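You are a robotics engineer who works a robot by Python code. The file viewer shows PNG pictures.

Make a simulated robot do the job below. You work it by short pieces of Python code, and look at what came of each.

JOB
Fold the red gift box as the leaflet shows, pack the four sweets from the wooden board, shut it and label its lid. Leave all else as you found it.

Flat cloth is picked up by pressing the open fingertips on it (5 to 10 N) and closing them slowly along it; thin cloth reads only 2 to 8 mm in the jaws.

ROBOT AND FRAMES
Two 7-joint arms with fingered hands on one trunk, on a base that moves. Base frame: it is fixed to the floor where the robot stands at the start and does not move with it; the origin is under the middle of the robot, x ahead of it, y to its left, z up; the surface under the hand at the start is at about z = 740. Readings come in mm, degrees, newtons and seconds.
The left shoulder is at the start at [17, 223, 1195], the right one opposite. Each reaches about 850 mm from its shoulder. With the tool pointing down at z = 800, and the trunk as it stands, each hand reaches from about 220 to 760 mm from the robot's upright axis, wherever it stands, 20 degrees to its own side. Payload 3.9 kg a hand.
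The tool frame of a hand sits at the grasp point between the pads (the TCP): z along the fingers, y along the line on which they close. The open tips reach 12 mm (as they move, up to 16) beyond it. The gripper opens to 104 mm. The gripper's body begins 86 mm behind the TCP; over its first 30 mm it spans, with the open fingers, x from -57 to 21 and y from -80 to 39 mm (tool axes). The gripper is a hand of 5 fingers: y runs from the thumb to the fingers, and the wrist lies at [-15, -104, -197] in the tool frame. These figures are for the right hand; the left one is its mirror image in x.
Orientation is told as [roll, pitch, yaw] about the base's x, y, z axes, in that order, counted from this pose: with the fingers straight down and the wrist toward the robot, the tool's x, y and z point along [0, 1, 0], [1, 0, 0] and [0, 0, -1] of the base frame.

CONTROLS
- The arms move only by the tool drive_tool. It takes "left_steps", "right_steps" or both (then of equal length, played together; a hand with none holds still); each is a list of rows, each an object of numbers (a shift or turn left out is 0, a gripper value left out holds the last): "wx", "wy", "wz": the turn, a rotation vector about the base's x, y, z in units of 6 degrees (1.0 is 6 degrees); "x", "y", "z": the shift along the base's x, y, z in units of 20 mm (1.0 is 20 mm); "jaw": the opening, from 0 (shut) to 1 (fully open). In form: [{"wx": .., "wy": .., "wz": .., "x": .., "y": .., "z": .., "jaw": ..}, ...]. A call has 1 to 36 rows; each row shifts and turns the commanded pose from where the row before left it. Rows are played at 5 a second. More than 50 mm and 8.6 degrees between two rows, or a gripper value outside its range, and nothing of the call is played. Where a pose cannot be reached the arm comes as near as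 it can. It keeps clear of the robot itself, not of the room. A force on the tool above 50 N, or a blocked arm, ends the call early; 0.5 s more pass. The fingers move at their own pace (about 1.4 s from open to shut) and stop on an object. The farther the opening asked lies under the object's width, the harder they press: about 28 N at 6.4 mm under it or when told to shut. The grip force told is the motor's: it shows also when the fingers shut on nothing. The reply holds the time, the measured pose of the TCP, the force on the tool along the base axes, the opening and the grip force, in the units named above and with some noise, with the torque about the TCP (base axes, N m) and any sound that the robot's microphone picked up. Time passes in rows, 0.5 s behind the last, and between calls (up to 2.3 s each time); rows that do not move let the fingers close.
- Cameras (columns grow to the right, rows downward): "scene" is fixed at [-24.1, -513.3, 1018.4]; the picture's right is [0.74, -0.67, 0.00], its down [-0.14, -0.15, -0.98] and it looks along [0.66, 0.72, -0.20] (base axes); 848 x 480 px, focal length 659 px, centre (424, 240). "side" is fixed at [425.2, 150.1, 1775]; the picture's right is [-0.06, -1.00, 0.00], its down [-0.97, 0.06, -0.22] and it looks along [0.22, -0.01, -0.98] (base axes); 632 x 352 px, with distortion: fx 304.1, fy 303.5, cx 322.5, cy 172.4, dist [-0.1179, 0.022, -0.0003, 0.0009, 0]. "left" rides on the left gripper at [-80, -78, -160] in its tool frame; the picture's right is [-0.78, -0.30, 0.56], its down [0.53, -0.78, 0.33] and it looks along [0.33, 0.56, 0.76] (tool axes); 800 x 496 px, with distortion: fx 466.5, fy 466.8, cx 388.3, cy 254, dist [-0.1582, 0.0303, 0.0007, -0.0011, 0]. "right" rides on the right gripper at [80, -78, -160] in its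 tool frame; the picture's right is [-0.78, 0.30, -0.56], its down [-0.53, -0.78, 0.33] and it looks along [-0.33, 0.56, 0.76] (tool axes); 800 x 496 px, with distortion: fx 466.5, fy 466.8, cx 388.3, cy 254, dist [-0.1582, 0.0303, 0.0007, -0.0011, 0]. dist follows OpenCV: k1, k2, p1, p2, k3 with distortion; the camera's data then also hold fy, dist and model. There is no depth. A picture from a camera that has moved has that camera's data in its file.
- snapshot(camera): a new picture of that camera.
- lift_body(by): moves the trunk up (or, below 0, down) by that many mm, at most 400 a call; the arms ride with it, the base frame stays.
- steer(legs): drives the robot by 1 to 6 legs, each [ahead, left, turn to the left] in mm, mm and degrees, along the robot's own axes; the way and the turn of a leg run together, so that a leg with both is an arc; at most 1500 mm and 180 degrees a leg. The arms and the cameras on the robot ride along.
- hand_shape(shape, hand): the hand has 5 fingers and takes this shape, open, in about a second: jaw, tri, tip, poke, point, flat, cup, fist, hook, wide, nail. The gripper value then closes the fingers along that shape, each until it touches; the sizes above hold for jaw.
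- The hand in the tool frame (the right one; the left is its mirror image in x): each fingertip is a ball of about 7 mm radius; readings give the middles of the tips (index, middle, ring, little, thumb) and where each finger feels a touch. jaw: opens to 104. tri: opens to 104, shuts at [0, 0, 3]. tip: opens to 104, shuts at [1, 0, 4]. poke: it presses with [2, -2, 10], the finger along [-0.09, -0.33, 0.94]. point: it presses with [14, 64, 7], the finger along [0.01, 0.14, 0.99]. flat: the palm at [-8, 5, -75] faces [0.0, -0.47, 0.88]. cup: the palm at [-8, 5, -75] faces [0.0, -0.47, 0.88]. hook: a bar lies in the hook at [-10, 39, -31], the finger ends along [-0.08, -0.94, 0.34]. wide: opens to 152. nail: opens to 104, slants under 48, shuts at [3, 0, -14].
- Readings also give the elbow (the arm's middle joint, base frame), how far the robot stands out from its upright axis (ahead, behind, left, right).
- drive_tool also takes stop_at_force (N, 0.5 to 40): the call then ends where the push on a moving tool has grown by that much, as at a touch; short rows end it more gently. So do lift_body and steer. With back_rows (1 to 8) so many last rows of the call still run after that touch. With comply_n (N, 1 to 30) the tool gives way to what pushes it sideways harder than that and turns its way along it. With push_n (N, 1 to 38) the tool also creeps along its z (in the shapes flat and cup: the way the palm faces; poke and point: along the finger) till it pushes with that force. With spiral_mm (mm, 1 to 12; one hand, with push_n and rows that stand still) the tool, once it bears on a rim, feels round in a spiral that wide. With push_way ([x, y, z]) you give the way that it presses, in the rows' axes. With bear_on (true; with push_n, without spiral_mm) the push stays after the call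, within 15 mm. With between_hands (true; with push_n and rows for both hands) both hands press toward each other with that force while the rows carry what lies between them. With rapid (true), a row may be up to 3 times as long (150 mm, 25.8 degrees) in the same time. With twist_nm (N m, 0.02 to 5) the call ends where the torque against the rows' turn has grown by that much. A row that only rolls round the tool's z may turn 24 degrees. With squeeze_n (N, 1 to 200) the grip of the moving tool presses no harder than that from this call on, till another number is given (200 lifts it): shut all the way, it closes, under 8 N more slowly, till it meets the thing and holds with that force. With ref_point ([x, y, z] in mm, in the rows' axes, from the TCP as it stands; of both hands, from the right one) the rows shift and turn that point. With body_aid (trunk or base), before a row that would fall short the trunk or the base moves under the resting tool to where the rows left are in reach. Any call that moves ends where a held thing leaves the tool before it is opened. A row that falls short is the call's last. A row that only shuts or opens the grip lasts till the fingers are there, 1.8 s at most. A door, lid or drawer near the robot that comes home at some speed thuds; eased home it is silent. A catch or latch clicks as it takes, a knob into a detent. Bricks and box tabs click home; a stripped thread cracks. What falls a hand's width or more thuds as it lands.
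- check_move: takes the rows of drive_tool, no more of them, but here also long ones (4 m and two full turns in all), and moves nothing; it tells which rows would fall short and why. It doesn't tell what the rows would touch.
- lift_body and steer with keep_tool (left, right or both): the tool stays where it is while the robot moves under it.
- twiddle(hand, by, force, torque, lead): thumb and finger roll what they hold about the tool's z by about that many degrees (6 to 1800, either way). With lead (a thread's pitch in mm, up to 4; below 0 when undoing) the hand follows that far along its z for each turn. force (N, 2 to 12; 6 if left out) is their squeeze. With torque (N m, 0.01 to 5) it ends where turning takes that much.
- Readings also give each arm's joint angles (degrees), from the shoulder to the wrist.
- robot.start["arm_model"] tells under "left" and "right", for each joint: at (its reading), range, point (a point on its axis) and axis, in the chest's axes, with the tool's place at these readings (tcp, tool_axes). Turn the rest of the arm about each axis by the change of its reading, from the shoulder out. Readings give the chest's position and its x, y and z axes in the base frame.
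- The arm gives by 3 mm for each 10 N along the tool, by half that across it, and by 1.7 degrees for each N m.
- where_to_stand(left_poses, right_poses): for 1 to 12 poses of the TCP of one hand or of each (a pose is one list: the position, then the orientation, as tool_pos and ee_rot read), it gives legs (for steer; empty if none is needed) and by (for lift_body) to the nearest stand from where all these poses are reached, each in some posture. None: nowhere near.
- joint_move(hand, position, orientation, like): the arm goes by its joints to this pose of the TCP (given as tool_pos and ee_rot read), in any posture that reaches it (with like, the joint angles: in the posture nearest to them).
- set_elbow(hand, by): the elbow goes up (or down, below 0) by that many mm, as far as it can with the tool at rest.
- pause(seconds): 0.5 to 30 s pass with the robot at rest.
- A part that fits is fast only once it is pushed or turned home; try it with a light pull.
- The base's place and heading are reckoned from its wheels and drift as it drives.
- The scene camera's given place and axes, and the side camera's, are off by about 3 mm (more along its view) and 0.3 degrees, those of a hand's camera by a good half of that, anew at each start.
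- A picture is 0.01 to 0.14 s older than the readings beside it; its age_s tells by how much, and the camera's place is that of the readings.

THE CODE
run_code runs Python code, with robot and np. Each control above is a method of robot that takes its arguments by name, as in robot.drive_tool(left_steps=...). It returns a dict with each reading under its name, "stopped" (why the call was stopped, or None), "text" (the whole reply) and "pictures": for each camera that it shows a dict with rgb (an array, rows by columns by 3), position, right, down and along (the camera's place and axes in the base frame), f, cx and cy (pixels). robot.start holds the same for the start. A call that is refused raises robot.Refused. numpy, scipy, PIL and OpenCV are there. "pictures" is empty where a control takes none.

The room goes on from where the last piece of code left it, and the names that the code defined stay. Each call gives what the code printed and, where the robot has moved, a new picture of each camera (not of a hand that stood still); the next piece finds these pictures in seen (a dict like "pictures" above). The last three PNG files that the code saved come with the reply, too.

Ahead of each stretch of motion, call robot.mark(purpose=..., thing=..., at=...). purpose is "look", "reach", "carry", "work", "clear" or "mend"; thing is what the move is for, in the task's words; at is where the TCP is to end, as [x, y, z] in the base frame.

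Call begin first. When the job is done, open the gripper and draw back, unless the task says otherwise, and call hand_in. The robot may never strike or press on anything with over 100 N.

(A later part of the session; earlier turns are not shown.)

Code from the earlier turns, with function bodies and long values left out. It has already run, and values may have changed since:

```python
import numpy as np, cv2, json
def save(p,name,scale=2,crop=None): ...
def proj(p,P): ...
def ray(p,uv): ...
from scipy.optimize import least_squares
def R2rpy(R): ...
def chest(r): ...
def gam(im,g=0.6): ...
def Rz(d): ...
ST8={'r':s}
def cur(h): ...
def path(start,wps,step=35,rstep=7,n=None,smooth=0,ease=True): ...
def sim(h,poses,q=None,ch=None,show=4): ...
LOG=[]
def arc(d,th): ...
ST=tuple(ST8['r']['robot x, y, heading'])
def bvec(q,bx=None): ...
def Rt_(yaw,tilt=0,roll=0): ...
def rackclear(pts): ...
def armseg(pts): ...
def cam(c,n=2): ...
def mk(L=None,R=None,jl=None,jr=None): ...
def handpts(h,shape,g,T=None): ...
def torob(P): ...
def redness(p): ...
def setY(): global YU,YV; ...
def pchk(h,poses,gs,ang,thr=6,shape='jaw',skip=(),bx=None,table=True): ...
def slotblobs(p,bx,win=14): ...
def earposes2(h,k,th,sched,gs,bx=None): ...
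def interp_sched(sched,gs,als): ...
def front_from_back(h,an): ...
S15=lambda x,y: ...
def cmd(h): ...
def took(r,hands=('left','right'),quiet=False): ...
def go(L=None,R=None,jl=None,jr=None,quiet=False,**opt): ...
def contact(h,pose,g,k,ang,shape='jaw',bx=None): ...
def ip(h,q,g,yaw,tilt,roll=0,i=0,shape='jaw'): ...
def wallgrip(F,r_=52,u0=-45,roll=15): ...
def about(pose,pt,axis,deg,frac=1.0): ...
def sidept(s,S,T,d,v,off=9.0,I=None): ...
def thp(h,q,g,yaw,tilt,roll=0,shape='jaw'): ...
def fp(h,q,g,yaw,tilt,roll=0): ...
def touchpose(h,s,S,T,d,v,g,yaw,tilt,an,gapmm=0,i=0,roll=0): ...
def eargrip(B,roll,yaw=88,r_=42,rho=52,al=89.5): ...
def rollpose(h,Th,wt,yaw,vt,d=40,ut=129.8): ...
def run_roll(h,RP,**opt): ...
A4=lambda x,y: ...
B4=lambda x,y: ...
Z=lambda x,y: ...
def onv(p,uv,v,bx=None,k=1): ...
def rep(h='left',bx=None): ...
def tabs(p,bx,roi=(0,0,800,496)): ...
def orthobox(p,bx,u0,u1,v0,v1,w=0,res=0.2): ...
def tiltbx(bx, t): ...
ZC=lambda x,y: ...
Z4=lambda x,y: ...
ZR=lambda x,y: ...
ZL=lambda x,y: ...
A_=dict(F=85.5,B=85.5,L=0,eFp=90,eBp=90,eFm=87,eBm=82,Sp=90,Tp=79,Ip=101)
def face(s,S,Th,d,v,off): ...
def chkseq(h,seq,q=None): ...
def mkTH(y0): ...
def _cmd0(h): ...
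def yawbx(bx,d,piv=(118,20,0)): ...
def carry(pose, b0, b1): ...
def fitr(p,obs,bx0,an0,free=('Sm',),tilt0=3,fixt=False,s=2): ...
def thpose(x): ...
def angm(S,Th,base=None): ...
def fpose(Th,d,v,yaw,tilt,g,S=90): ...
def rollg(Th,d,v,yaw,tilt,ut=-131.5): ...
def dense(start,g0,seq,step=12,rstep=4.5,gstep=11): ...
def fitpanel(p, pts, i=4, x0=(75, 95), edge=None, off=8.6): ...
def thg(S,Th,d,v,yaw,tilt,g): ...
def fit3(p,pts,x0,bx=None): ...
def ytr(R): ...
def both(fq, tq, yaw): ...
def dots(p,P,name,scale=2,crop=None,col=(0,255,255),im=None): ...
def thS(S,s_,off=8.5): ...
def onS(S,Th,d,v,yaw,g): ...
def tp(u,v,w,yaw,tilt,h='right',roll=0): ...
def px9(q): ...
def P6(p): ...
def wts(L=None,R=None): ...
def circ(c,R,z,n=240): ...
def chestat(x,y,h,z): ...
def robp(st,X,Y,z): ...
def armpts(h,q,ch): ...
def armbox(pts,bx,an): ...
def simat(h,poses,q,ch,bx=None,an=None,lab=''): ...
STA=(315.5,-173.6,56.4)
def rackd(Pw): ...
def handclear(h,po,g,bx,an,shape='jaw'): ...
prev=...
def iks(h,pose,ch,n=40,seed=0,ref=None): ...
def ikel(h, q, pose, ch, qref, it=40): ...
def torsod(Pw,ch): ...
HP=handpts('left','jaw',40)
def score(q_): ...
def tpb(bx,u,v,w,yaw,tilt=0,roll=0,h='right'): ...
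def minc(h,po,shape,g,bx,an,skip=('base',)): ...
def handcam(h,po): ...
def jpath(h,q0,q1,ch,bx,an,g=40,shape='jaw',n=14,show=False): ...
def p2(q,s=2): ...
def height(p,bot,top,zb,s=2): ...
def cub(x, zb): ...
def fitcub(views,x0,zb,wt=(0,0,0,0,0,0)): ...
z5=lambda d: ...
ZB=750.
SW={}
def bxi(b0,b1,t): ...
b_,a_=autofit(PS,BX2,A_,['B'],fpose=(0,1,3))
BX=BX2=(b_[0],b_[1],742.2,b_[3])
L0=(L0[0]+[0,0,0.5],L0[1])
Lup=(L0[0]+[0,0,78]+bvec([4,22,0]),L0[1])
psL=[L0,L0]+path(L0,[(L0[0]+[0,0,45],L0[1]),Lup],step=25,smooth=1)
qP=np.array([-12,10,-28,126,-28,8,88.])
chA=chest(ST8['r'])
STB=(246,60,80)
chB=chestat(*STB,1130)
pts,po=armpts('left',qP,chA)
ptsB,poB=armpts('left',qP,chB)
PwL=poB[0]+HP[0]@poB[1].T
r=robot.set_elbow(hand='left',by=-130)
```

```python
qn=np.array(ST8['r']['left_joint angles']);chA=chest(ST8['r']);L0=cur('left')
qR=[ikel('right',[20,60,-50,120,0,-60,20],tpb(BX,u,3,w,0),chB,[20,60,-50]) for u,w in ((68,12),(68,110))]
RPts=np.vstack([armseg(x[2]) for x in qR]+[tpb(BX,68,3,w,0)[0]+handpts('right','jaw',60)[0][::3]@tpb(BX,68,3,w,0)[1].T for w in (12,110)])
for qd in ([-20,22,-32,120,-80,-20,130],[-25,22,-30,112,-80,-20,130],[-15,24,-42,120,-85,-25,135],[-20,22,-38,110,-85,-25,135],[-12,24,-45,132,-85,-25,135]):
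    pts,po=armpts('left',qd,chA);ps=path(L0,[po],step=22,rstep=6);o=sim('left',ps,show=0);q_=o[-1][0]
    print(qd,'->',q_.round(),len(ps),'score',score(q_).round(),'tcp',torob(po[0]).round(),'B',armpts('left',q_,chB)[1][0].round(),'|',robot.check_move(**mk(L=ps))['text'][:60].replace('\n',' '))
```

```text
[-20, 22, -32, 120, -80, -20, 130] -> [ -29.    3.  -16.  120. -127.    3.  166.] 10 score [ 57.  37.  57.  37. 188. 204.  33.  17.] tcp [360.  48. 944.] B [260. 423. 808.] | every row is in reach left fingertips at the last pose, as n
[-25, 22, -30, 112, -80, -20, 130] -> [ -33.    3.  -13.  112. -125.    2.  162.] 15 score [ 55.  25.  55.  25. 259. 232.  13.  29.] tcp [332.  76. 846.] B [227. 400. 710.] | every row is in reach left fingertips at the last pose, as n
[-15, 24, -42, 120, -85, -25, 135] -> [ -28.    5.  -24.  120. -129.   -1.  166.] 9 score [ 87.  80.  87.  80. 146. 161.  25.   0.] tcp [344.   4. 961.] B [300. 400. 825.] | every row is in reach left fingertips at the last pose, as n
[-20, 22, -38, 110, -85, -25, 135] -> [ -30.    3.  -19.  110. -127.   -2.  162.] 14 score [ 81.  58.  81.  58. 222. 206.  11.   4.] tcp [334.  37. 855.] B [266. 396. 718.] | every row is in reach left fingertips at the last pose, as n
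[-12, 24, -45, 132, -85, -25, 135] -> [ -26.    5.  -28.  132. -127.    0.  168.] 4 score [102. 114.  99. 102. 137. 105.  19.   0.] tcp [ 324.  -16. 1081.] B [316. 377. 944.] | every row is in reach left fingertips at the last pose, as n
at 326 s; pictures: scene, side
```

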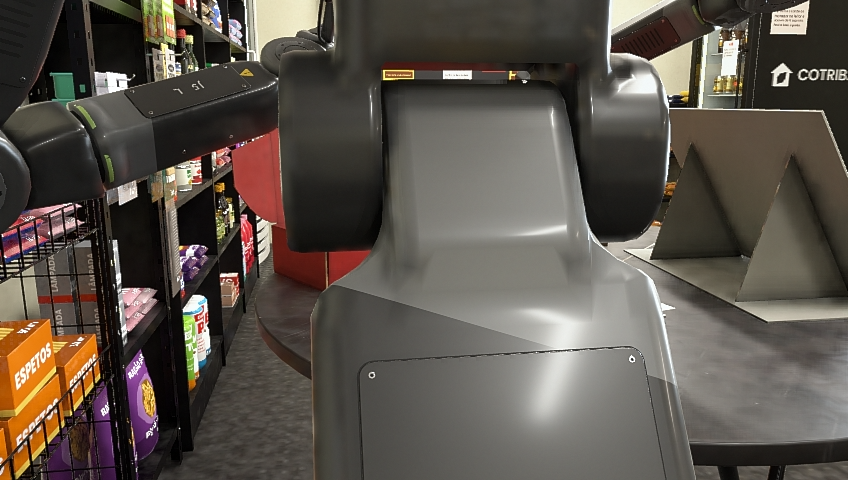

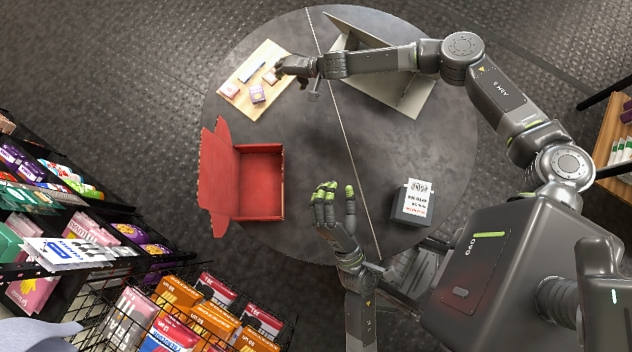

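```python
qd=[-9,24,-44,130,-85,-25,138]
pts,po=armpts('left',qd,chA);ps=path(L0,[po],step=20,rstep=5)
robot.mark(purpose='clear',thing="left arm tucked in for the drive",at=[float(x) for x in po[0]])
r=go(L=ps)
print(r['left_elbow'],r['stands out']);qn=np.array(r['left_joint angles']);print(score(qn).round())
for f in (0.25,0.5,0.75,1):
    st_=np.array(STA)+(np.array(STB)-STA)*f;pts,po=armpts('left',qn,chestat(*st_,1270));print(f,round(rackclear(pts)),handclear('left',po,40,BX,A_))
```

```text
t 328.0 stopped None
  left [514.7, 107.3, 1081.9] [-79.1, -41.8, 86.4] F [0.1, 0.6, 0.3] gap 36.9 gf 0.0 q [-10.0, 22.0, -43.0, 130.0, -84.0, -23.0, 136.0]
  > left joints allow a turn about the tool's z of: [230.0, -50.0]
  > stops so far: 2, the hardest at 54 N
[19.2, -13.0, 959.4] [728.0, 310.0, 408.0, 485.0]
[ 66. 106.  66.  92. 130. 113.  38.  18.]
0.25 274 (288, 231)
0.5 228 (224, 192)
0.75 178 (164, 182)
1 126 (106, 179)
at 328 s; pictures: scene, left, side
```

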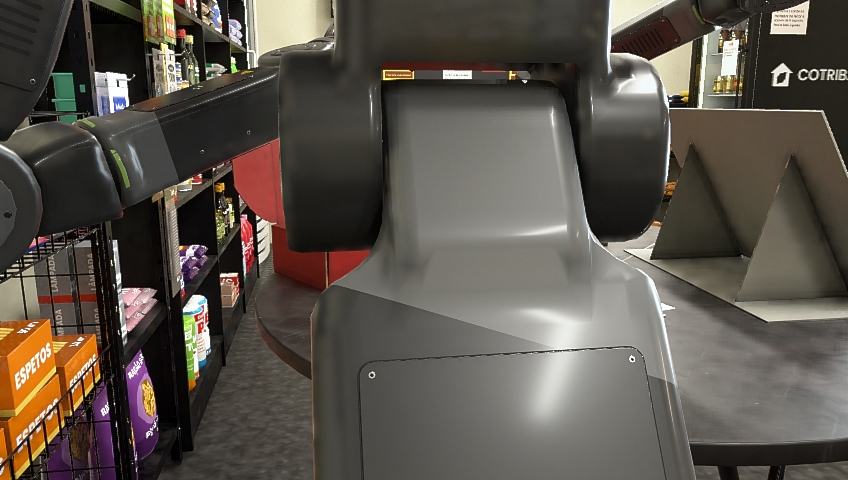

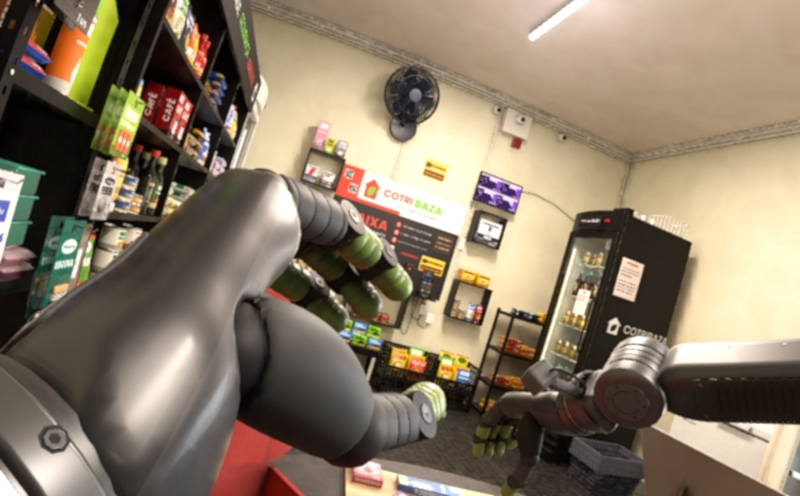

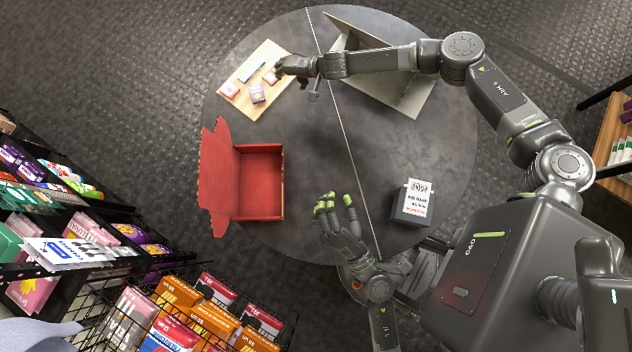

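```python
import linecache
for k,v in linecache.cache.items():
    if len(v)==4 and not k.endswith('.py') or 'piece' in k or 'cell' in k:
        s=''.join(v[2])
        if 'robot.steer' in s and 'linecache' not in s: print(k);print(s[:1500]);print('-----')
print(LOG[1]['robot x, y, heading'],LOG[2]['robot x, y, heading'],LOG[2]['time']-LOG[1]['time'])
```

```text
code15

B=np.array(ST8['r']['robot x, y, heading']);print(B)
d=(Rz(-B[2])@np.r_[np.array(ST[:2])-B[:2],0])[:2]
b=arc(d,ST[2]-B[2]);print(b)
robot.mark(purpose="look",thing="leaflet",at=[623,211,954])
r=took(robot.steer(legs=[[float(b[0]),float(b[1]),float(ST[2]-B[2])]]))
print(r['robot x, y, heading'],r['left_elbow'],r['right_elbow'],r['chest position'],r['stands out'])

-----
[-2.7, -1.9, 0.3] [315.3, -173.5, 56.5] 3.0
at 328 s; pictures: none, as the robot has not moved
```

```python
print(ST)
B=np.array(ST8['r']['robot x, y, heading']);d=(Rz(-B[2])@np.r_[np.array(STB[:2])-B[:2],0])[:2];b=arc(d,STB[2]-B[2]);print(B,d,b)
for f in np.linspace(0,1,7):
    th=np.radians((STB[2]-B[2])*f)+1e-9;dd=np.array([[np.sin(th),-(1-np.cos(th))],[1-np.cos(th),np.sin(th)]])@(np.array(b)*f)/th
    s_=(*(B[:2]+Rz(B[2])[:2,:2]@dd),B[2]+np.degrees(th));c=robp(s_,-115,-92,740)
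    print(np.round(s_),'leg-table',round(np.hypot(c[0]-851,c[1]-62)-515),'foot',round(np.hypot(s_[0]-478,s_[1]-251)-270),round(np.hypot(s_[0]-636,s_[1]+296)-270),'rack',round(rackd([s_[0],s_[1],100])[0]-270))
```

```text
(315.3, -173.5, 56.5)
[ 315.4 -173.6   56.5] [156.49130125 186.80415582] [192.60039759 152.08538427]
[ 315. -174.   57.] leg-table 132 foot 185 73 rack 289
[ 311. -133.   60.] leg-table 104 foot 149 94 rack 252
[303. -93.  64.] leg-table 80 foot 116 120 rack 215
[293. -53.  68.] leg-table 61 foot 86 150 rack 177
[280. -14.  72.] leg-table 46 foot 61 184 rack 138
[264.  23.  76.] leg-table 38 foot 42 220 rack 99
[246.  60.  80.] leg-table 35 foot 31 258 rack 59
at 328 s; pictures: none, as the robot has not moved
```

```python
robot.mark(purpose='reach',thing="the four sweets on the wooden board",at=[float(x) for x in cur('right')[0]])
r=took(robot.steer(legs=[[float(b[0]),float(b[1]),float(STB[2]-B[2])]],keep_tool='right'))
print(r['robot x, y, heading'],r['left_elbow'],r['right_elbow'],r['chest position'],r['stands out'])
PS=[cam('side',3),cam('left',2),cam('right',3)];save(PS[0],'s.png',3,(150,20,520,352))
```

```text
t 333.6 stopped None
  left [321.6, 395.1, 1084.3] [-79.3, -41.8, 109.6] F [0.6, -1.2, -0.3] gap 36.9 gf 0.0 q [-10.0, 22.0, -42.0, 130.0, -84.0, -23.0, 137.0]
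  right [925.2, 219.1, 905.4] [0.5, -13.3, 61.8] F [0.0, 0.4, -1.5] gap 58.4 gf 0.0 q [75.0, 108.0, -118.0, 97.0, -40.0, -5.0, 133.0]
  > stops so far: 2, the hardest at 54 N
[248.4, 62.0, 79.4] [-86.5, 92.9, 962.0] [766.5, -113.6, 1279.6] [245.9, 27.3, 1267.8] [388.0, 310.0, 408.0, 698.0]
at 334 s; pictures: scene, right, left, side, s.png
```

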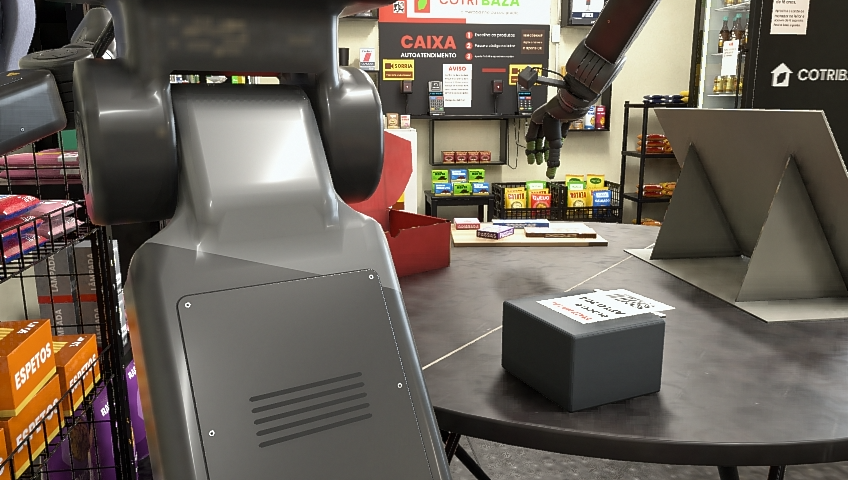

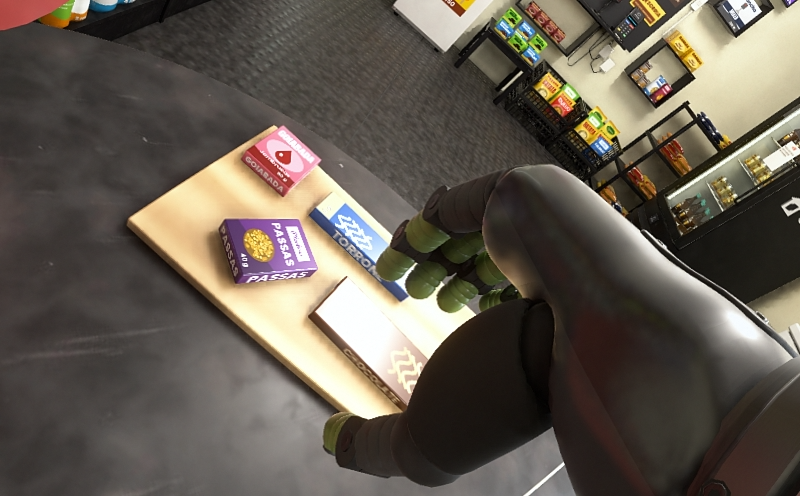

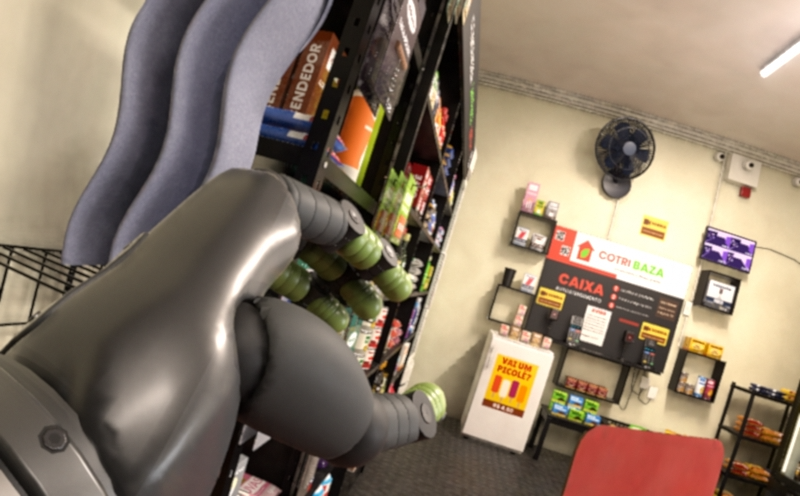

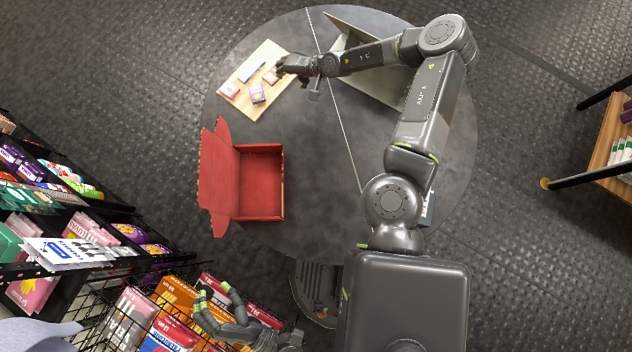

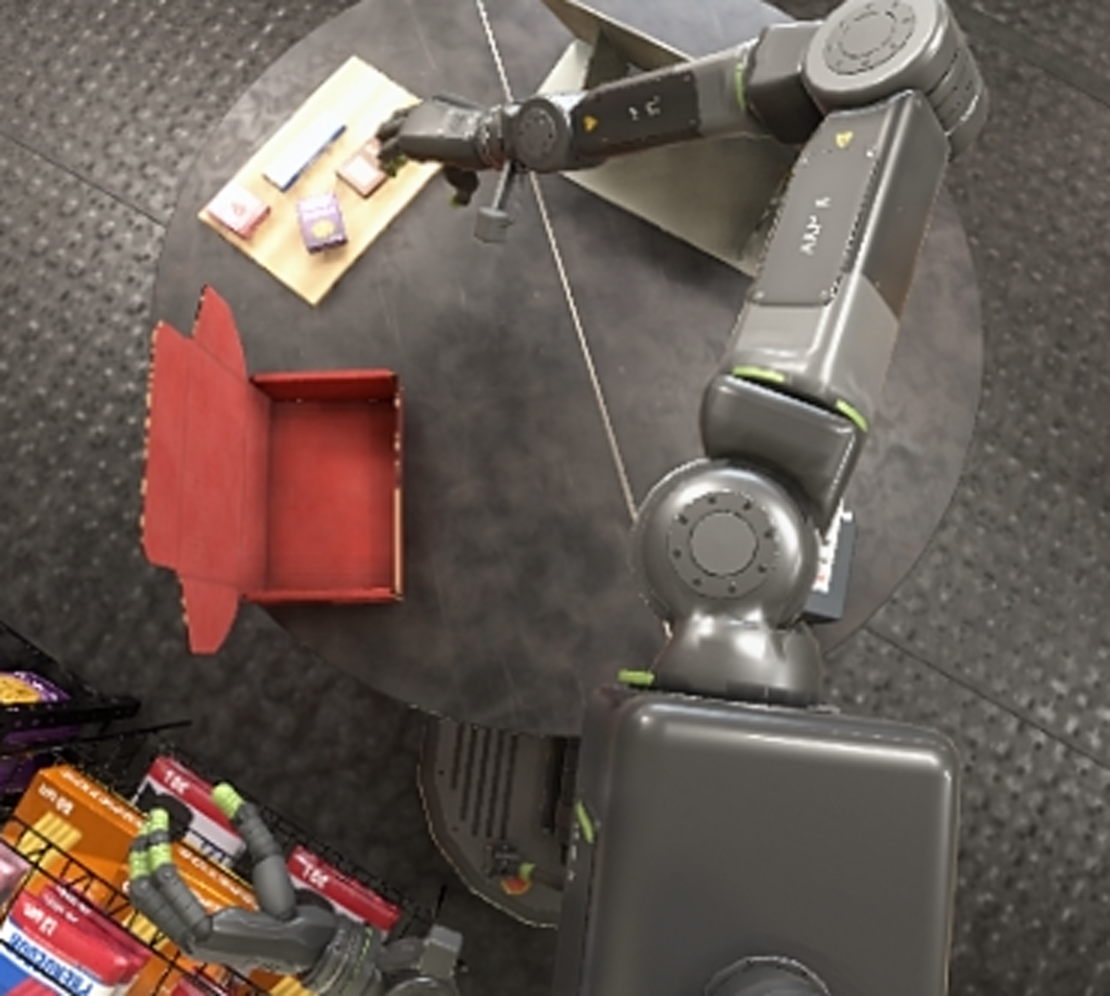

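```python
STB=tuple(ST8['r']['robot x, y, heading']);RB=np.array(STB)
sc=cam('scene',3)
def onlat(p,uv,lat):
    d=ray(p,np.array(uv,float));o=torob(p['position']);dd=d@Rz(RB[2]);t=(lat-o[1])/dd[:,1];return (o+dd*t[:,None]).round()
for lat in (-85,-92,-100): print(lat,onlat(sc,[(386,232),(402,290),(425,380),(444,440),(456,478)],lat).tolist())
print('left edge',onlat(sc,[(128,290),(140,400),(152,470)],92).tolist())
print('hip r',onlat(sc,[(384,135),(368,200),(362,66)],-128).tolist(),'hip l',onlat(sc,[(76,150),(95,222),(92,70)],128).tolist())
q=dict(sc);q['rgb']=gam(sc['rgb'],0.6);save(q,'a.png',2.5,(50,0,560,480))
pB=PS[2]
im=None
for k,x in SW.items():
    c=cub(x,ZB);E=np.vstack([c[a]+np.linspace(0,1,25)[:,None]*(c[b]-c[a]) for a,b in ('AB','BC','CD','DA',('A_','D_'),('A_','B_'))]);im=dots(pB,E,'r.png',5,(215,115,465,345),im=im)
```

```text
-85 [[-155.0, -85.0, 913.0], [-180.0, -85.0, 870.0], [-214.0, -85.0, 807.0], [-241.0, -85.0, 769.0], [-257.0, -85.0, 746.0]]
-92 [[-142.0, -92.0, 910.0], [-168.0, -92.0, 866.0], [-203.0, -92.0, 801.0], [-231.0, -92.0, 762.0], [-247.0, -92.0, 738.0]]
-100 [[-127.0, -100.0, 907.0], [-154.0, -100.0, 862.0], [-190.0, -100.0, 794.0], [-219.0, -100.0, 754.0], [-236.0, -100.0, 729.0]]
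left edge [[5.0, 92.0, 852.0], [-3.0, 92.0, 749.0], [-37.0, 92.0, 696.0]]
hip r [[-74.0, -128.0, 987.0], [-39.0, -128.0, 921.0], [-32.0, -128.0, 1050.0]] hip l [[-94.0, 128.0, 985.0], [-177.0, 128.0, 946.0], [-247.0, 128.0, 1033.0]]
at 334 s; pictures: a.png, r.png
```

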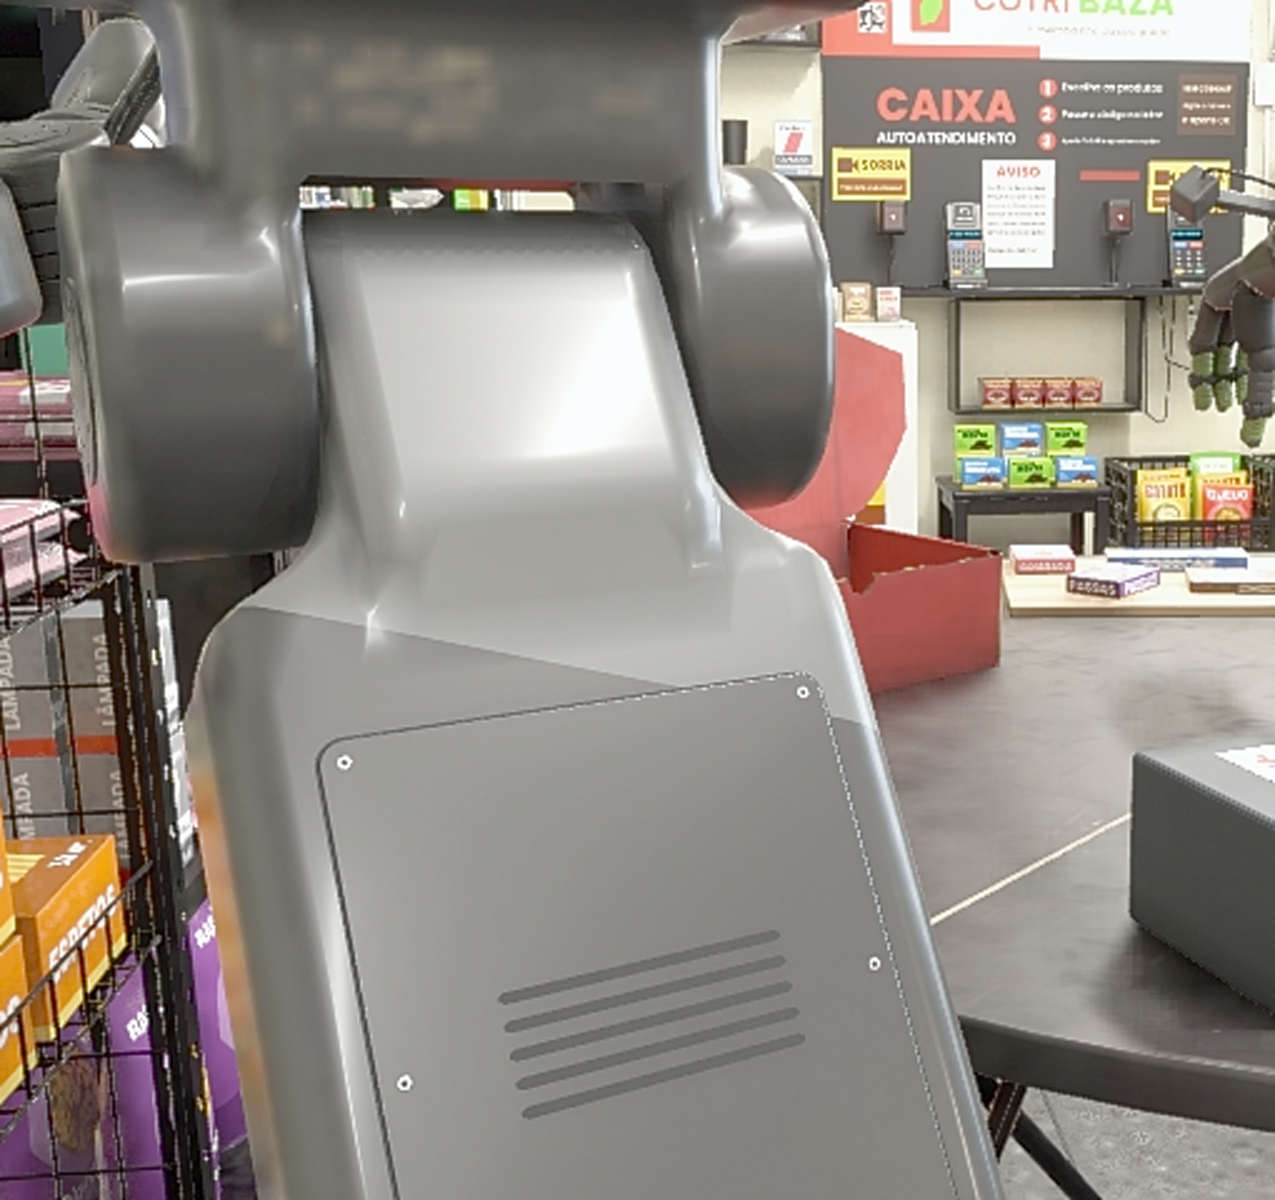

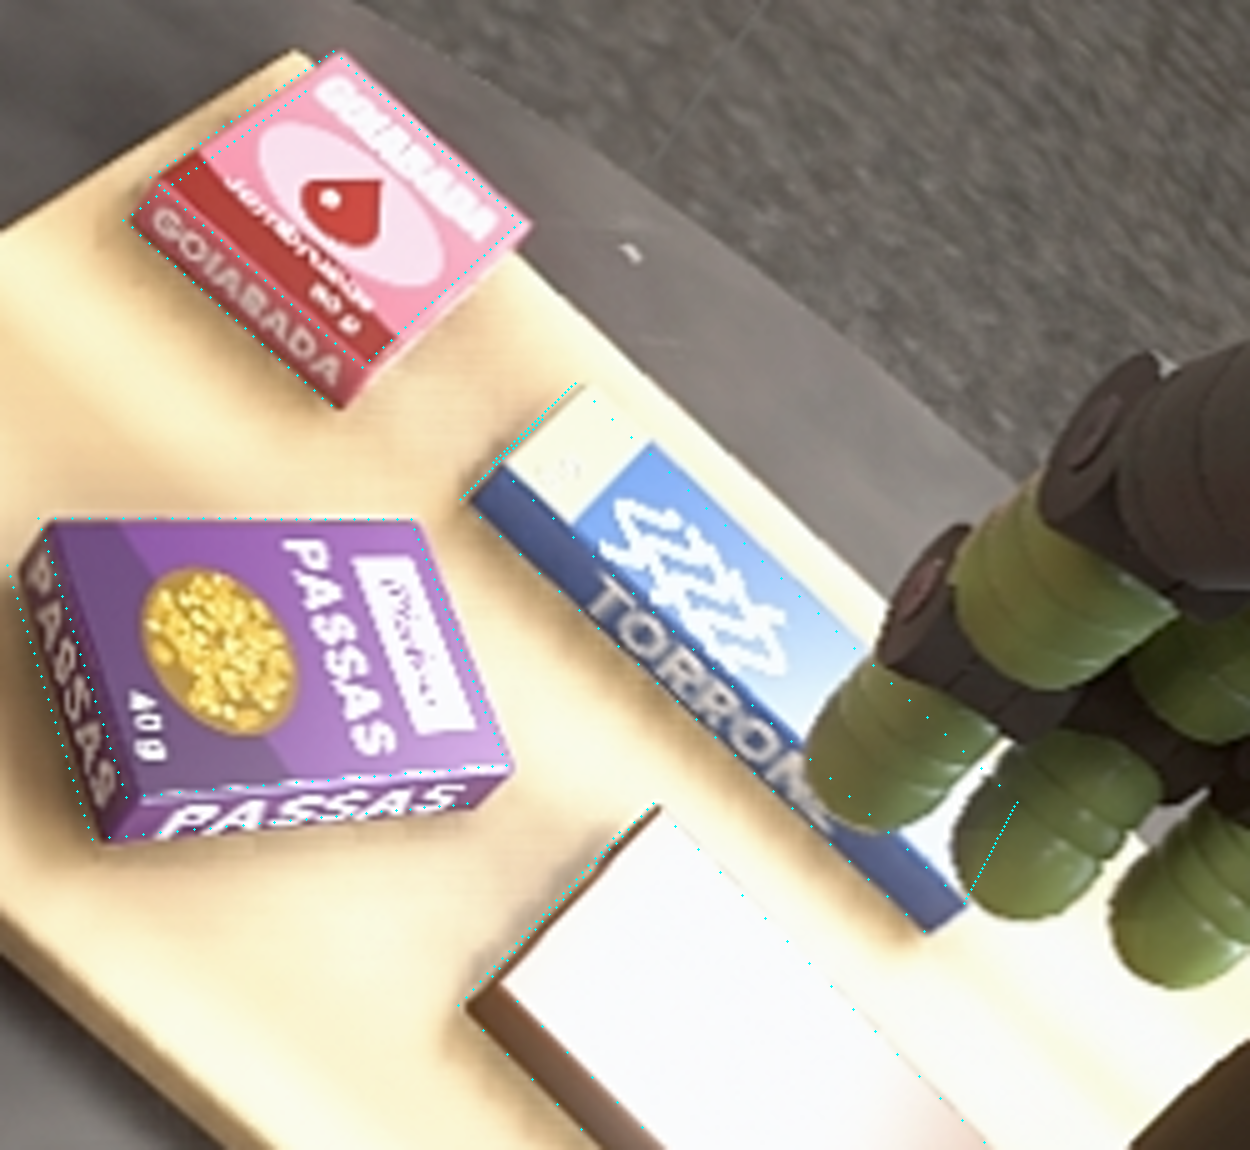

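```python
def r2w(q): return np.array([RB[0],RB[1],0])+Rz(RB[2])@np.array(q,float)
def sym(uvl,uvr,x0):
    o=least_squares(lambda x:np.r_[proj(sc,r2w([x[0],x[1],x[2]]))-uvl,proj(sc,r2w([x[0],-x[1],x[2]]))-uvr],x0);return o.x.round(1),np.abs(o.fun).max().round(1)
f25=lambda q:p2(q,2.5)+[50,0]
print(sym(f25((345,762)),f25((803,692)),[-150,70,850]),sym(f25((404,1083)),f25((874,963)),[-200,70,780]))
for lat in (92,96,100,104,108,112): print(lat,'back-right',onlat(sc,[(402,290),(444,440)],-lat)[:,[0,2]].tolist(),'front-left',onlat(sc,[f25((188,730)),f25((222,1000)),f25((255,1190))],lat)[:,[0,2]].tolist())
```

```text
(array([-150.2,   72.7,  876.8]), np.float64(0.4)) (array([-195. ,   73. ,  798.4]), np.float64(0.3))
92 back-right [[-168.0, 866.0], [-231.0, 762.0]] front-left [[28.0, 845.0], [8.0, 745.0], [-32.0, 687.0]]
96 back-right [[-161.0, 864.0], [-225.0, 758.0]] front-left [[-7.0, 854.0], [-26.0, 760.0], [-63.0, 705.0]]
100 back-right [[-154.0, 862.0], [-219.0, 754.0]] front-left [[-42.0, 864.0], [-60.0, 775.0], [-95.0, 723.0]]
104 back-right [[-147.0, 859.0], [-213.0, 750.0]] front-left [[-77.0, 873.0], [-94.0, 790.0], [-127.0, 741.0]]
108 back-right [[-140.0, 857.0], [-207.0, 746.0]] front-left [[-113.0, 883.0], [-128.0, 805.0], [-159.0, 759.0]]
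112 back-right [[-133.0, 854.0], [-200.0, 742.0]] front-left [[-148.0, 892.0], [-163.0, 819.0], [-191.0, 777.0]]
at 334 s; pictures: none, as the robot has not moved
```

```python
def chdn(dz):
    c=chest(ST8['r']);return (c[0]+[0,0,dz]+Rz(RB[2])@np.array([6*min(1,-dz/73),0,0]),c[1])
def gpose(k,dx=0,tilt=0,z=None,yaw=None):
    x=SW[k];R_=Rt_(x[2] if yaw is None else yaw,tilt);P=np.array([x[0],x[1],z or ZB+11.5])+Rt_(x[2],0)[:,0]*dx;return P,R_
for dz in (-90,-110,-130,-150):
    s=''
    for k,dx,tl in (('blue',0,0),('blue',8,3),('pink',0,0),('choc',0,0),('purple',0,0)):
        q_,e,pts=ikel('right',[50,60,-70,50,60,-40,20],gpose(k,dx,tl),chdn(dz),[50,60,-70],10);s+='%s q4 %.0f e %.0f | '%(k,q_[3],e)
    print(dz,s)
```

```text
-90 blue q4 7 e 1 | blue q4 25 e 0 | pink q4 35 e 0 | choc q4 52 e 0 | purple q4 34 e 0 | 
-110 blue q4 21 e 0 | blue q4 32 e 0 | pink q4 39 e 0 | choc q4 55 e 0 | purple q4 39 e 0 | 
-130 blue q4 28 e 0 | blue q4 37 e 0 | pink q4 43 e 0 | choc q4 58 e 0 | purple q4 43 e 0 | 
-150 blue q4 33 e 0 | blue q4 41 e 0 | pink q4 47 e 0 | choc q4 60 e 0 | purple q4 46 e 0 |
at 334 s; pictures: none, as the robot has not moved
```

```python
robot.mark(purpose='reach',thing="the four sweets on the wooden board",at=[float(x) for x in cur('right')[0]])
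r=took(robot.lift_body(by=-115,keep_tool='right'))
print(r['robot x, y, heading'],r['left_elbow'],r['right_elbow'],r['chest position'],r['stands out'])
chB=chest(r);qn=np.array(r['right_joint angles'])
def cyc(q_,show=True):
    prev=cur('right')
    for k,u in (('pink',68),('purple',68),('choc',-30),('blue',-30)):
        p=gpose(k);up_=(p[0]+[0,0,45],p[1]);via=tpb(BX,-200,15,115,-10);over=tpb(BX,u,3,110,0);dn=tpb(BX,u,3,12,0)
        o=simat('right',path(prev,[via,up_,p] if k!='pink' else [up_,p],step=25,rstep=6),q_,chB,BX,A_,k);q_=o[-1][0];a=np.array([x[0] for x in o])
        o=simat('right',path(p,[up_,via,over,dn],step=25,rstep=6),q_,chB,BX,A_,'  place');q_=o[-1][0];prev=over;a=np.vstack([a,[x[0] for x in o]]);print('     max step',np.abs(np.diff(a,axis=0)).max(0).round(),'min|q6|',np.abs(a[:,5]).min().round())
cyc(qn)
q2_,e,pts=ikel('right',qn,cur('right'),chB,[15,70,-35],25);print('low',q2_.round(),pts[3].round());cyc(q2_)
```

```text
t 336.0 stopped None
  left [320.6, 397.0, 968.7] [-79.3, -41.8, 109.8] F [0.2, -0.2, 0.1] gap 36.9 gf 0.0 q [-20.0, 9.0, -31.0, 132.0, -89.0, -5.0, 133.0]
  right [924.3, 219.0, 907.2] [0.5, -13.3, 61.7] F [0.1, 0.1, 0.6] gap 58.4 gf 0.1 q [49.0, 122.0, -86.0, 108.0, -28.0, 1.0, 132.0]
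  > stops so far: 2, the hardest at 54 N
[248.5, 61.9, 79.4] [-26.7, 23.2, 843.5] [738.0, -116.8, 1261.1] [248.5, 44.6, 1150.5] [388.0, 387.0, 336.0, 698.0]
pink right err 124.6 11.6 rack 541 easel 195 block 350 box (157, 'Wm') q [-66. 133.   0.  52.  24.  10. 139.] elb [ 752.  211. 1210.]
  place right err 105.3 9.9 rack 473 easel 301 block 350 box (140, 'F') q [-66. 146.   9. 131.  -5. -53. 143.] elb [ 701.  269. 1229.]
     max step [13.  4. 11.  8. 13.  4. 11.] min|q6| 0.0
purple right err 0.1 0.0 rack 486 easel 182 block 286 box (201, 'K') q [ 27.  64. -16.  44. -78.  63. 110.] elb [ 779.   65. 1020.]
  place right err 10.5 3.1 rack 475 easel 182 block 80 box (129, 'F') q [ -10.    6.    7.  131. -164.   81.  172.] elb [501. -20. 827.]
     max step [29. 20. 27. 12. 23. 23. 15.] min|q6| 0.0
choc right err 2.5 1.1 rack 487 easel 140 block 150 box (166, 'F') q [  18.   42.   46.   58. -153.   65.  159.] elb [716.  75. 926.]
  place right err 0.0 0.0 rack 540 easel 140 block 96 box (128, 'F') q [  -6.   10.   23.  123. -152.   83.  160.] elb [535.  -4. 828.]
     max step [3. 2. 5. 6. 3. 5. 2.] min|q6| 65.0
blue right err 0.1 0.0 rack 541 easel 210 block 151 box (171, 'F') q [  43.   46.   27.   31. -155.   54.  156.] elb [742. 154. 989.]
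  place right err 0.1 0.0 rack 540 easel 210 block 98 box (128, 'F') q [  -6.   10.   24.  123. -152.   83.  160.] elb [533.  -2. 828.]
     max step [ 6.  2.  3. 10.  2.  6.  2.] min|q6| 54.0
low [ 47. 123. -85. 109. -21.   1. 126.] [ 740. -118. 1263.]
pink right err 124.6 11.6 rack 541 easel 195 block 350 box (157, 'Wm') q [-66. 133.   0.  52.  24.  10. 139.] elb [ 752.  211. 1210.]
  place right err 105.3 9.9 rack 473 easel 301 block 350 box (140, 'F') q [-66. 146.   9. 131.  -5. -53. 143.] elb [ 701.  269. 1229.]
     max step [14.  4. 11.  8. 13.  4. 11.] min|q6| 0.0
purple right err 0.1 0.0 rack 486 easel 182 block 286 box (201, 'K') q [ 27.  64. -16.  44. -78.  63. 110.] elb [ 779.   65. 1020.]
  place right err 10.5 3.1 rack 475 easel 182 block 80 box (129, 'F') q [ -10.    6.    7.  131. -164.   81.  172.] elb [501. -20. 827.]
     max step [29. 20. 27. 12. 23. 23. 15.] min|q6| 0.0
choc right err 2.5 1.1 rack 487 easel 140 block 150 box (166, 'F') q [  18.   42.   46.   58. -153.   65.  159.] elb [716.  75. 926.]
  place right err 0.0 0.0 rack 540 easel 140 block 96 box (128, 'F') q [  -6.   10.   23.  123. -152.   83.  160.] elb [535.  -4. 828.]
     max step [3. 2. 5. 6. 3. 5. 2.] min|q6| 65.0
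blue right err 0.1 0.0 rack 541 easel 210 block 151 box (171, 'F') q [  43.   46.   27.   31. -155.   54.  156.] elb [742. 154. 989.]
  place right err 0.1 0.0 rack 540 easel 210 block 98 box (128, 'F') q [  -6.   10.   24.  123. -152.   83.  160.] elb [533.  -2. 828.]
     max step [ 6.  2.  3. 10.  2.  6.  2.] min|q6| 54.0
at 336 s; pictures: scene, left, side
```

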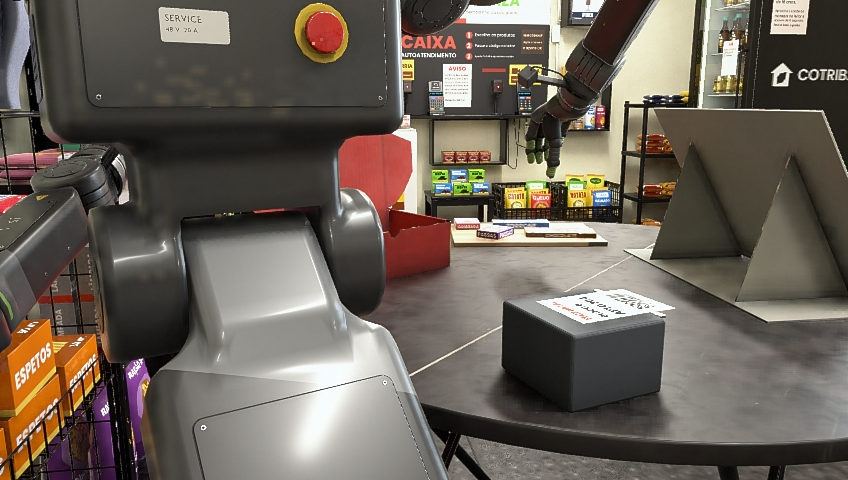

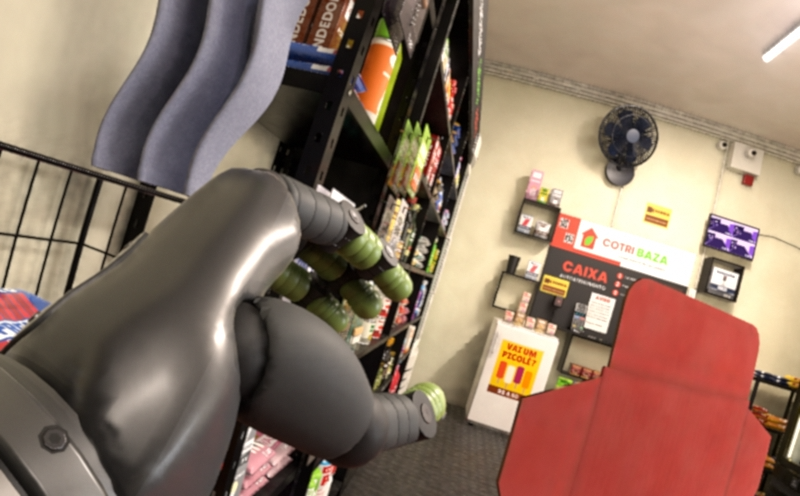

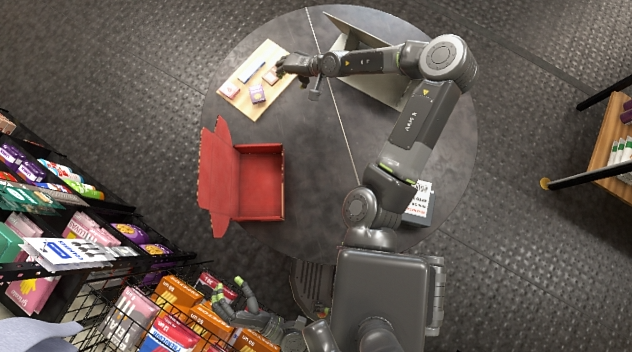

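```python
p=gpose('pink');PRE=(p[0]+[0,0,75]-Rt_(50,0)[:,1]*25,p[1])
ps=path(cur('right'),[PRE],step=25,rstep=6);print(robot.check_move(**mk(R=ps))['text'][:400])
ps2=ps+path(PRE,[p,(p[0]+[0,0,45],p[1]),tpb(BX,-200,15,115,-10),tpb(BX,68,3,110,0),tpb(BX,68,3,12,0)],step=60,rstep=12);print(len(ps2),robot.check_move(**mk(R=ps2))['text'][:400])
for ref in ([60,55,-60],[55,45,-45],[65,60,-80]):
    qT,e,pts=ikel('right',[50,60,-60,50,60,-40,20],PRE,chB,ref,12);print(qT.round(),e,pts[3].round())
    jpath('right',qn,qT,chB,BX,A_,70,show=ref[0]==60,n=9)
qT,e,pts=ikel('right',[50,60,-60,50,60,-40,20],PRE,chB,[60,55,-60],12)
q_=qT
for k,u in (('pink',68),('purple',68),('choc',-30),('blue',-30)):
    p=gpose(k);up_=(p[0]+[0,0,45],p[1]);via=tpb(BX,-200,15,115,-10);over=tpb(BX,u,3,110,0);dn=tpb(BX,u,3,12,0)
    o=simat('right',path(PRE if k=='pink' else prev,[via,up_,p] if k!='pink' else [p],step=25,rstep=6),q_,chB,BX,A_,k);q_=o[-1][0];a=np.array([x[0] for x in o])
    o=simat('right',path(p,[up_,via,over,dn],step=25,rstep=6),q_,chB,BX,A_,'  place');q_=o[-1][0];prev=over;a=np.vstack([a,[x[0] for x in o]]);print('     max step',np.abs(np.diff(a,axis=0)).max(0).round(),'min|q6|',np.abs(a[:,5]).min().round())
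```

```text
every row is in reach
right fingertips at the last pose, as now bent (base frame): [[993.0, 480.0, 831.0], [1006.0, 469.0, 831.0], [1019.0, 459.0, 835.0], [1031.0, 451.0, 847.0], [949.0, 419.0, 832.0]]
24 every row is in reach
right fingertips at the last pose, as now bent (base frame): [[549.0, 393.0, 749.0], [566.0, 392.0, 749.0], [582.0, 392.0, 753.0], [597.0, 393.0, 765.0], [551.0, 318.0, 750.0]]
[ 56.  72. -60.  65.  66. -47.  28.] 0.034072999105980564 [ 797.   84. 1085.]
[927. 218. 905.] [541. 188. 341. 705. 196. 164. 153.]
[965. 263. 917.] [541. 191. 326. 701. 206. 166. 160.]
[999. 301. 926.] [541. 198. 313. 695. 198. 169. 165.]
[1026.  331.  928.] [541. 208. 289. 686. 163. 179. 166.]
[1044.  355.  921.] [541. 219. 260. 675. 134. 196. 160.]
[1050.  376.  906.] [541. 228. 233. 661. 109. 218. 147.]
[1040.  397.  884.] [541. 232. 207. 643.  88. 246. 129.]
[1015.  421.  859.] [541. 239. 182. 620.  69. 280. 110.]
[973. 447. 836.] [541. 252. 160. 591.  54. 313.  92.]
right armrack,armeasel,armbox,handrack,handbox,handeasel,height [541. 188. 160. 591.  54. 164.  92.]
[ 46.  70. -44.  65.  61. -51.  25.] 0.0005921909562138326 [ 792.   83. 1065.]
right armrack,armeasel,armbox,handrack,handbox,handeasel,height [541. 188. 160. 591.  54. 164.  92.]
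[ 68.  74. -77.  65.  70. -43.  30.] 0.018559517107665135 [ 799.   87. 1103.]
right armrack,armeasel,armbox,handrack,handbox,handeasel,height [541. 186. 160. 591.  54. 161.  92.]
pink right err 0.0 0.0 rack 541 easel 255 block 327 box (138, 'Wm') q [ 54.  61. -60.  46.  69. -38.  18.] elb [ 776.  132. 1046.]
  place right err 0.0 0.0 rack 474 easel 228 block 299 box (133, 'F') q [ 37.  69. -74. 131.  15. -59.  72.] elb [ 786.   67. 1039.]
     max step [3. 5. 2. 9. 6. 5. 6.] min|q6| 28.0
purple right err 0.1 0.0 rack 487 easel 181 block 320 box (201, 'K') q [ 47.  73. -65.  44. 134. -52. -76.] elb [ 795.   70. 1072.]
  place right err 0.1 0.0 rack 474 easel 181 block 297 box (133, 'F') q [ 36.  69. -73. 131.  15. -59.  71.] elb [ 785.   65. 1037.]
     max step [ 3.  5.  2. 12. 16.  8. 21.] min|q6| 25.0
choc right err 0.0 0.0 rack 486 easel 140 block 324 box (201, 'K') q [ 38.  85. -70.  58. 100. -22.  10.] elb [ 802.   15. 1113.]
  place right err 0.0 0.0 rack 541 easel 140 block 322 box (133, 'F') q [ 36.  83. -72. 123.  23. -39.  65.] elb [ 801.   21. 1100.]
     max step [2. 5. 2. 6. 6. 5. 6.] min|q6| 22.0
blue right err 0.1 0.0 rack 541 easel 202 block 322 box (202, 'K') q [ 51.  64. -55.  31.  90. -36.  -9.] elb [ 782.  115. 1049.]
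  place right err 0.1 0.0 rack 541 easel 202 block 322 box (133, 'F') q [ 36.  83. -72. 123.  23. -39.  65.] elb [ 801.   21. 1100.]
     max step [ 3.  5.  2. 10.  6.  4.  6.] min|q6| 27.0
at 336 s; pictures: scene, side
```

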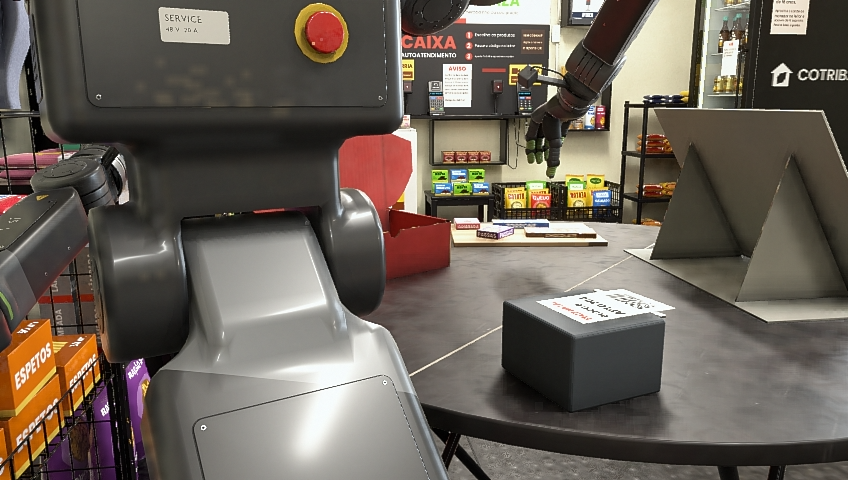

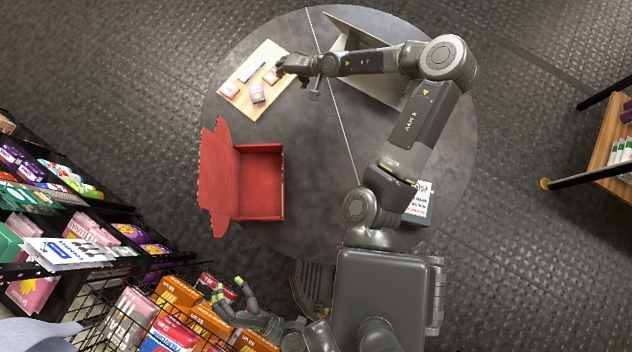

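```python
p=gpose('pink');PRE=(p[0]+[0,0,60]-Rt_(50,0)[:,1]*12,p[1])
robot.mark(purpose='reach',thing="pink sweet (Goiabada)",at=[float(x) for x in p[0]])
took(robot.hand_shape(shape='tri',hand='right'),('right',),True)
ps=path(cur('right'),[PRE],step=24,rstep=6)
r=go(R=ps,jr=78/104);print(r['right_fingertips'],r['right_elbow'])
pC=cam('right',3)
im=None
for k,x in SW.items():
    c=cub(x,ZB);E=np.vstack([c[a]+np.linspace(0,1,25)[:,None]*(c[b]-c[a]) for a,b in ('AB','BC','CD','DA',('A_','D_'),('A_','B_'))]);im=dots(pC,E,'r.png',4,(200,200,520,496),im=im)
```

```text
t 340.4 stopped None
  right [981.0, 456.8, 822.8] [0.2, 0.3, 49.8] F [-0.3, -0.2, 0.7] gap 77.2 gf 0.0 q [-65.0, 134.0, -6.0, 58.0, 10.0, 12.0, 151.0]
  > right joints allow a turn about the tool's z of: [10.0, -10.0]
  > stops so far: 2, the hardest at 54 N
[[8.7, 46.3, 3.9], [-8.6, 46.0, 3.7], [-25.6, -7.0, -54.7], [-36.3, -7.1, -61.8], [-0.7, -46.9, 3.2]] [745.6, 214.1, 1215.7]
at 340 s; pictures: scene, right, side, r.png
```

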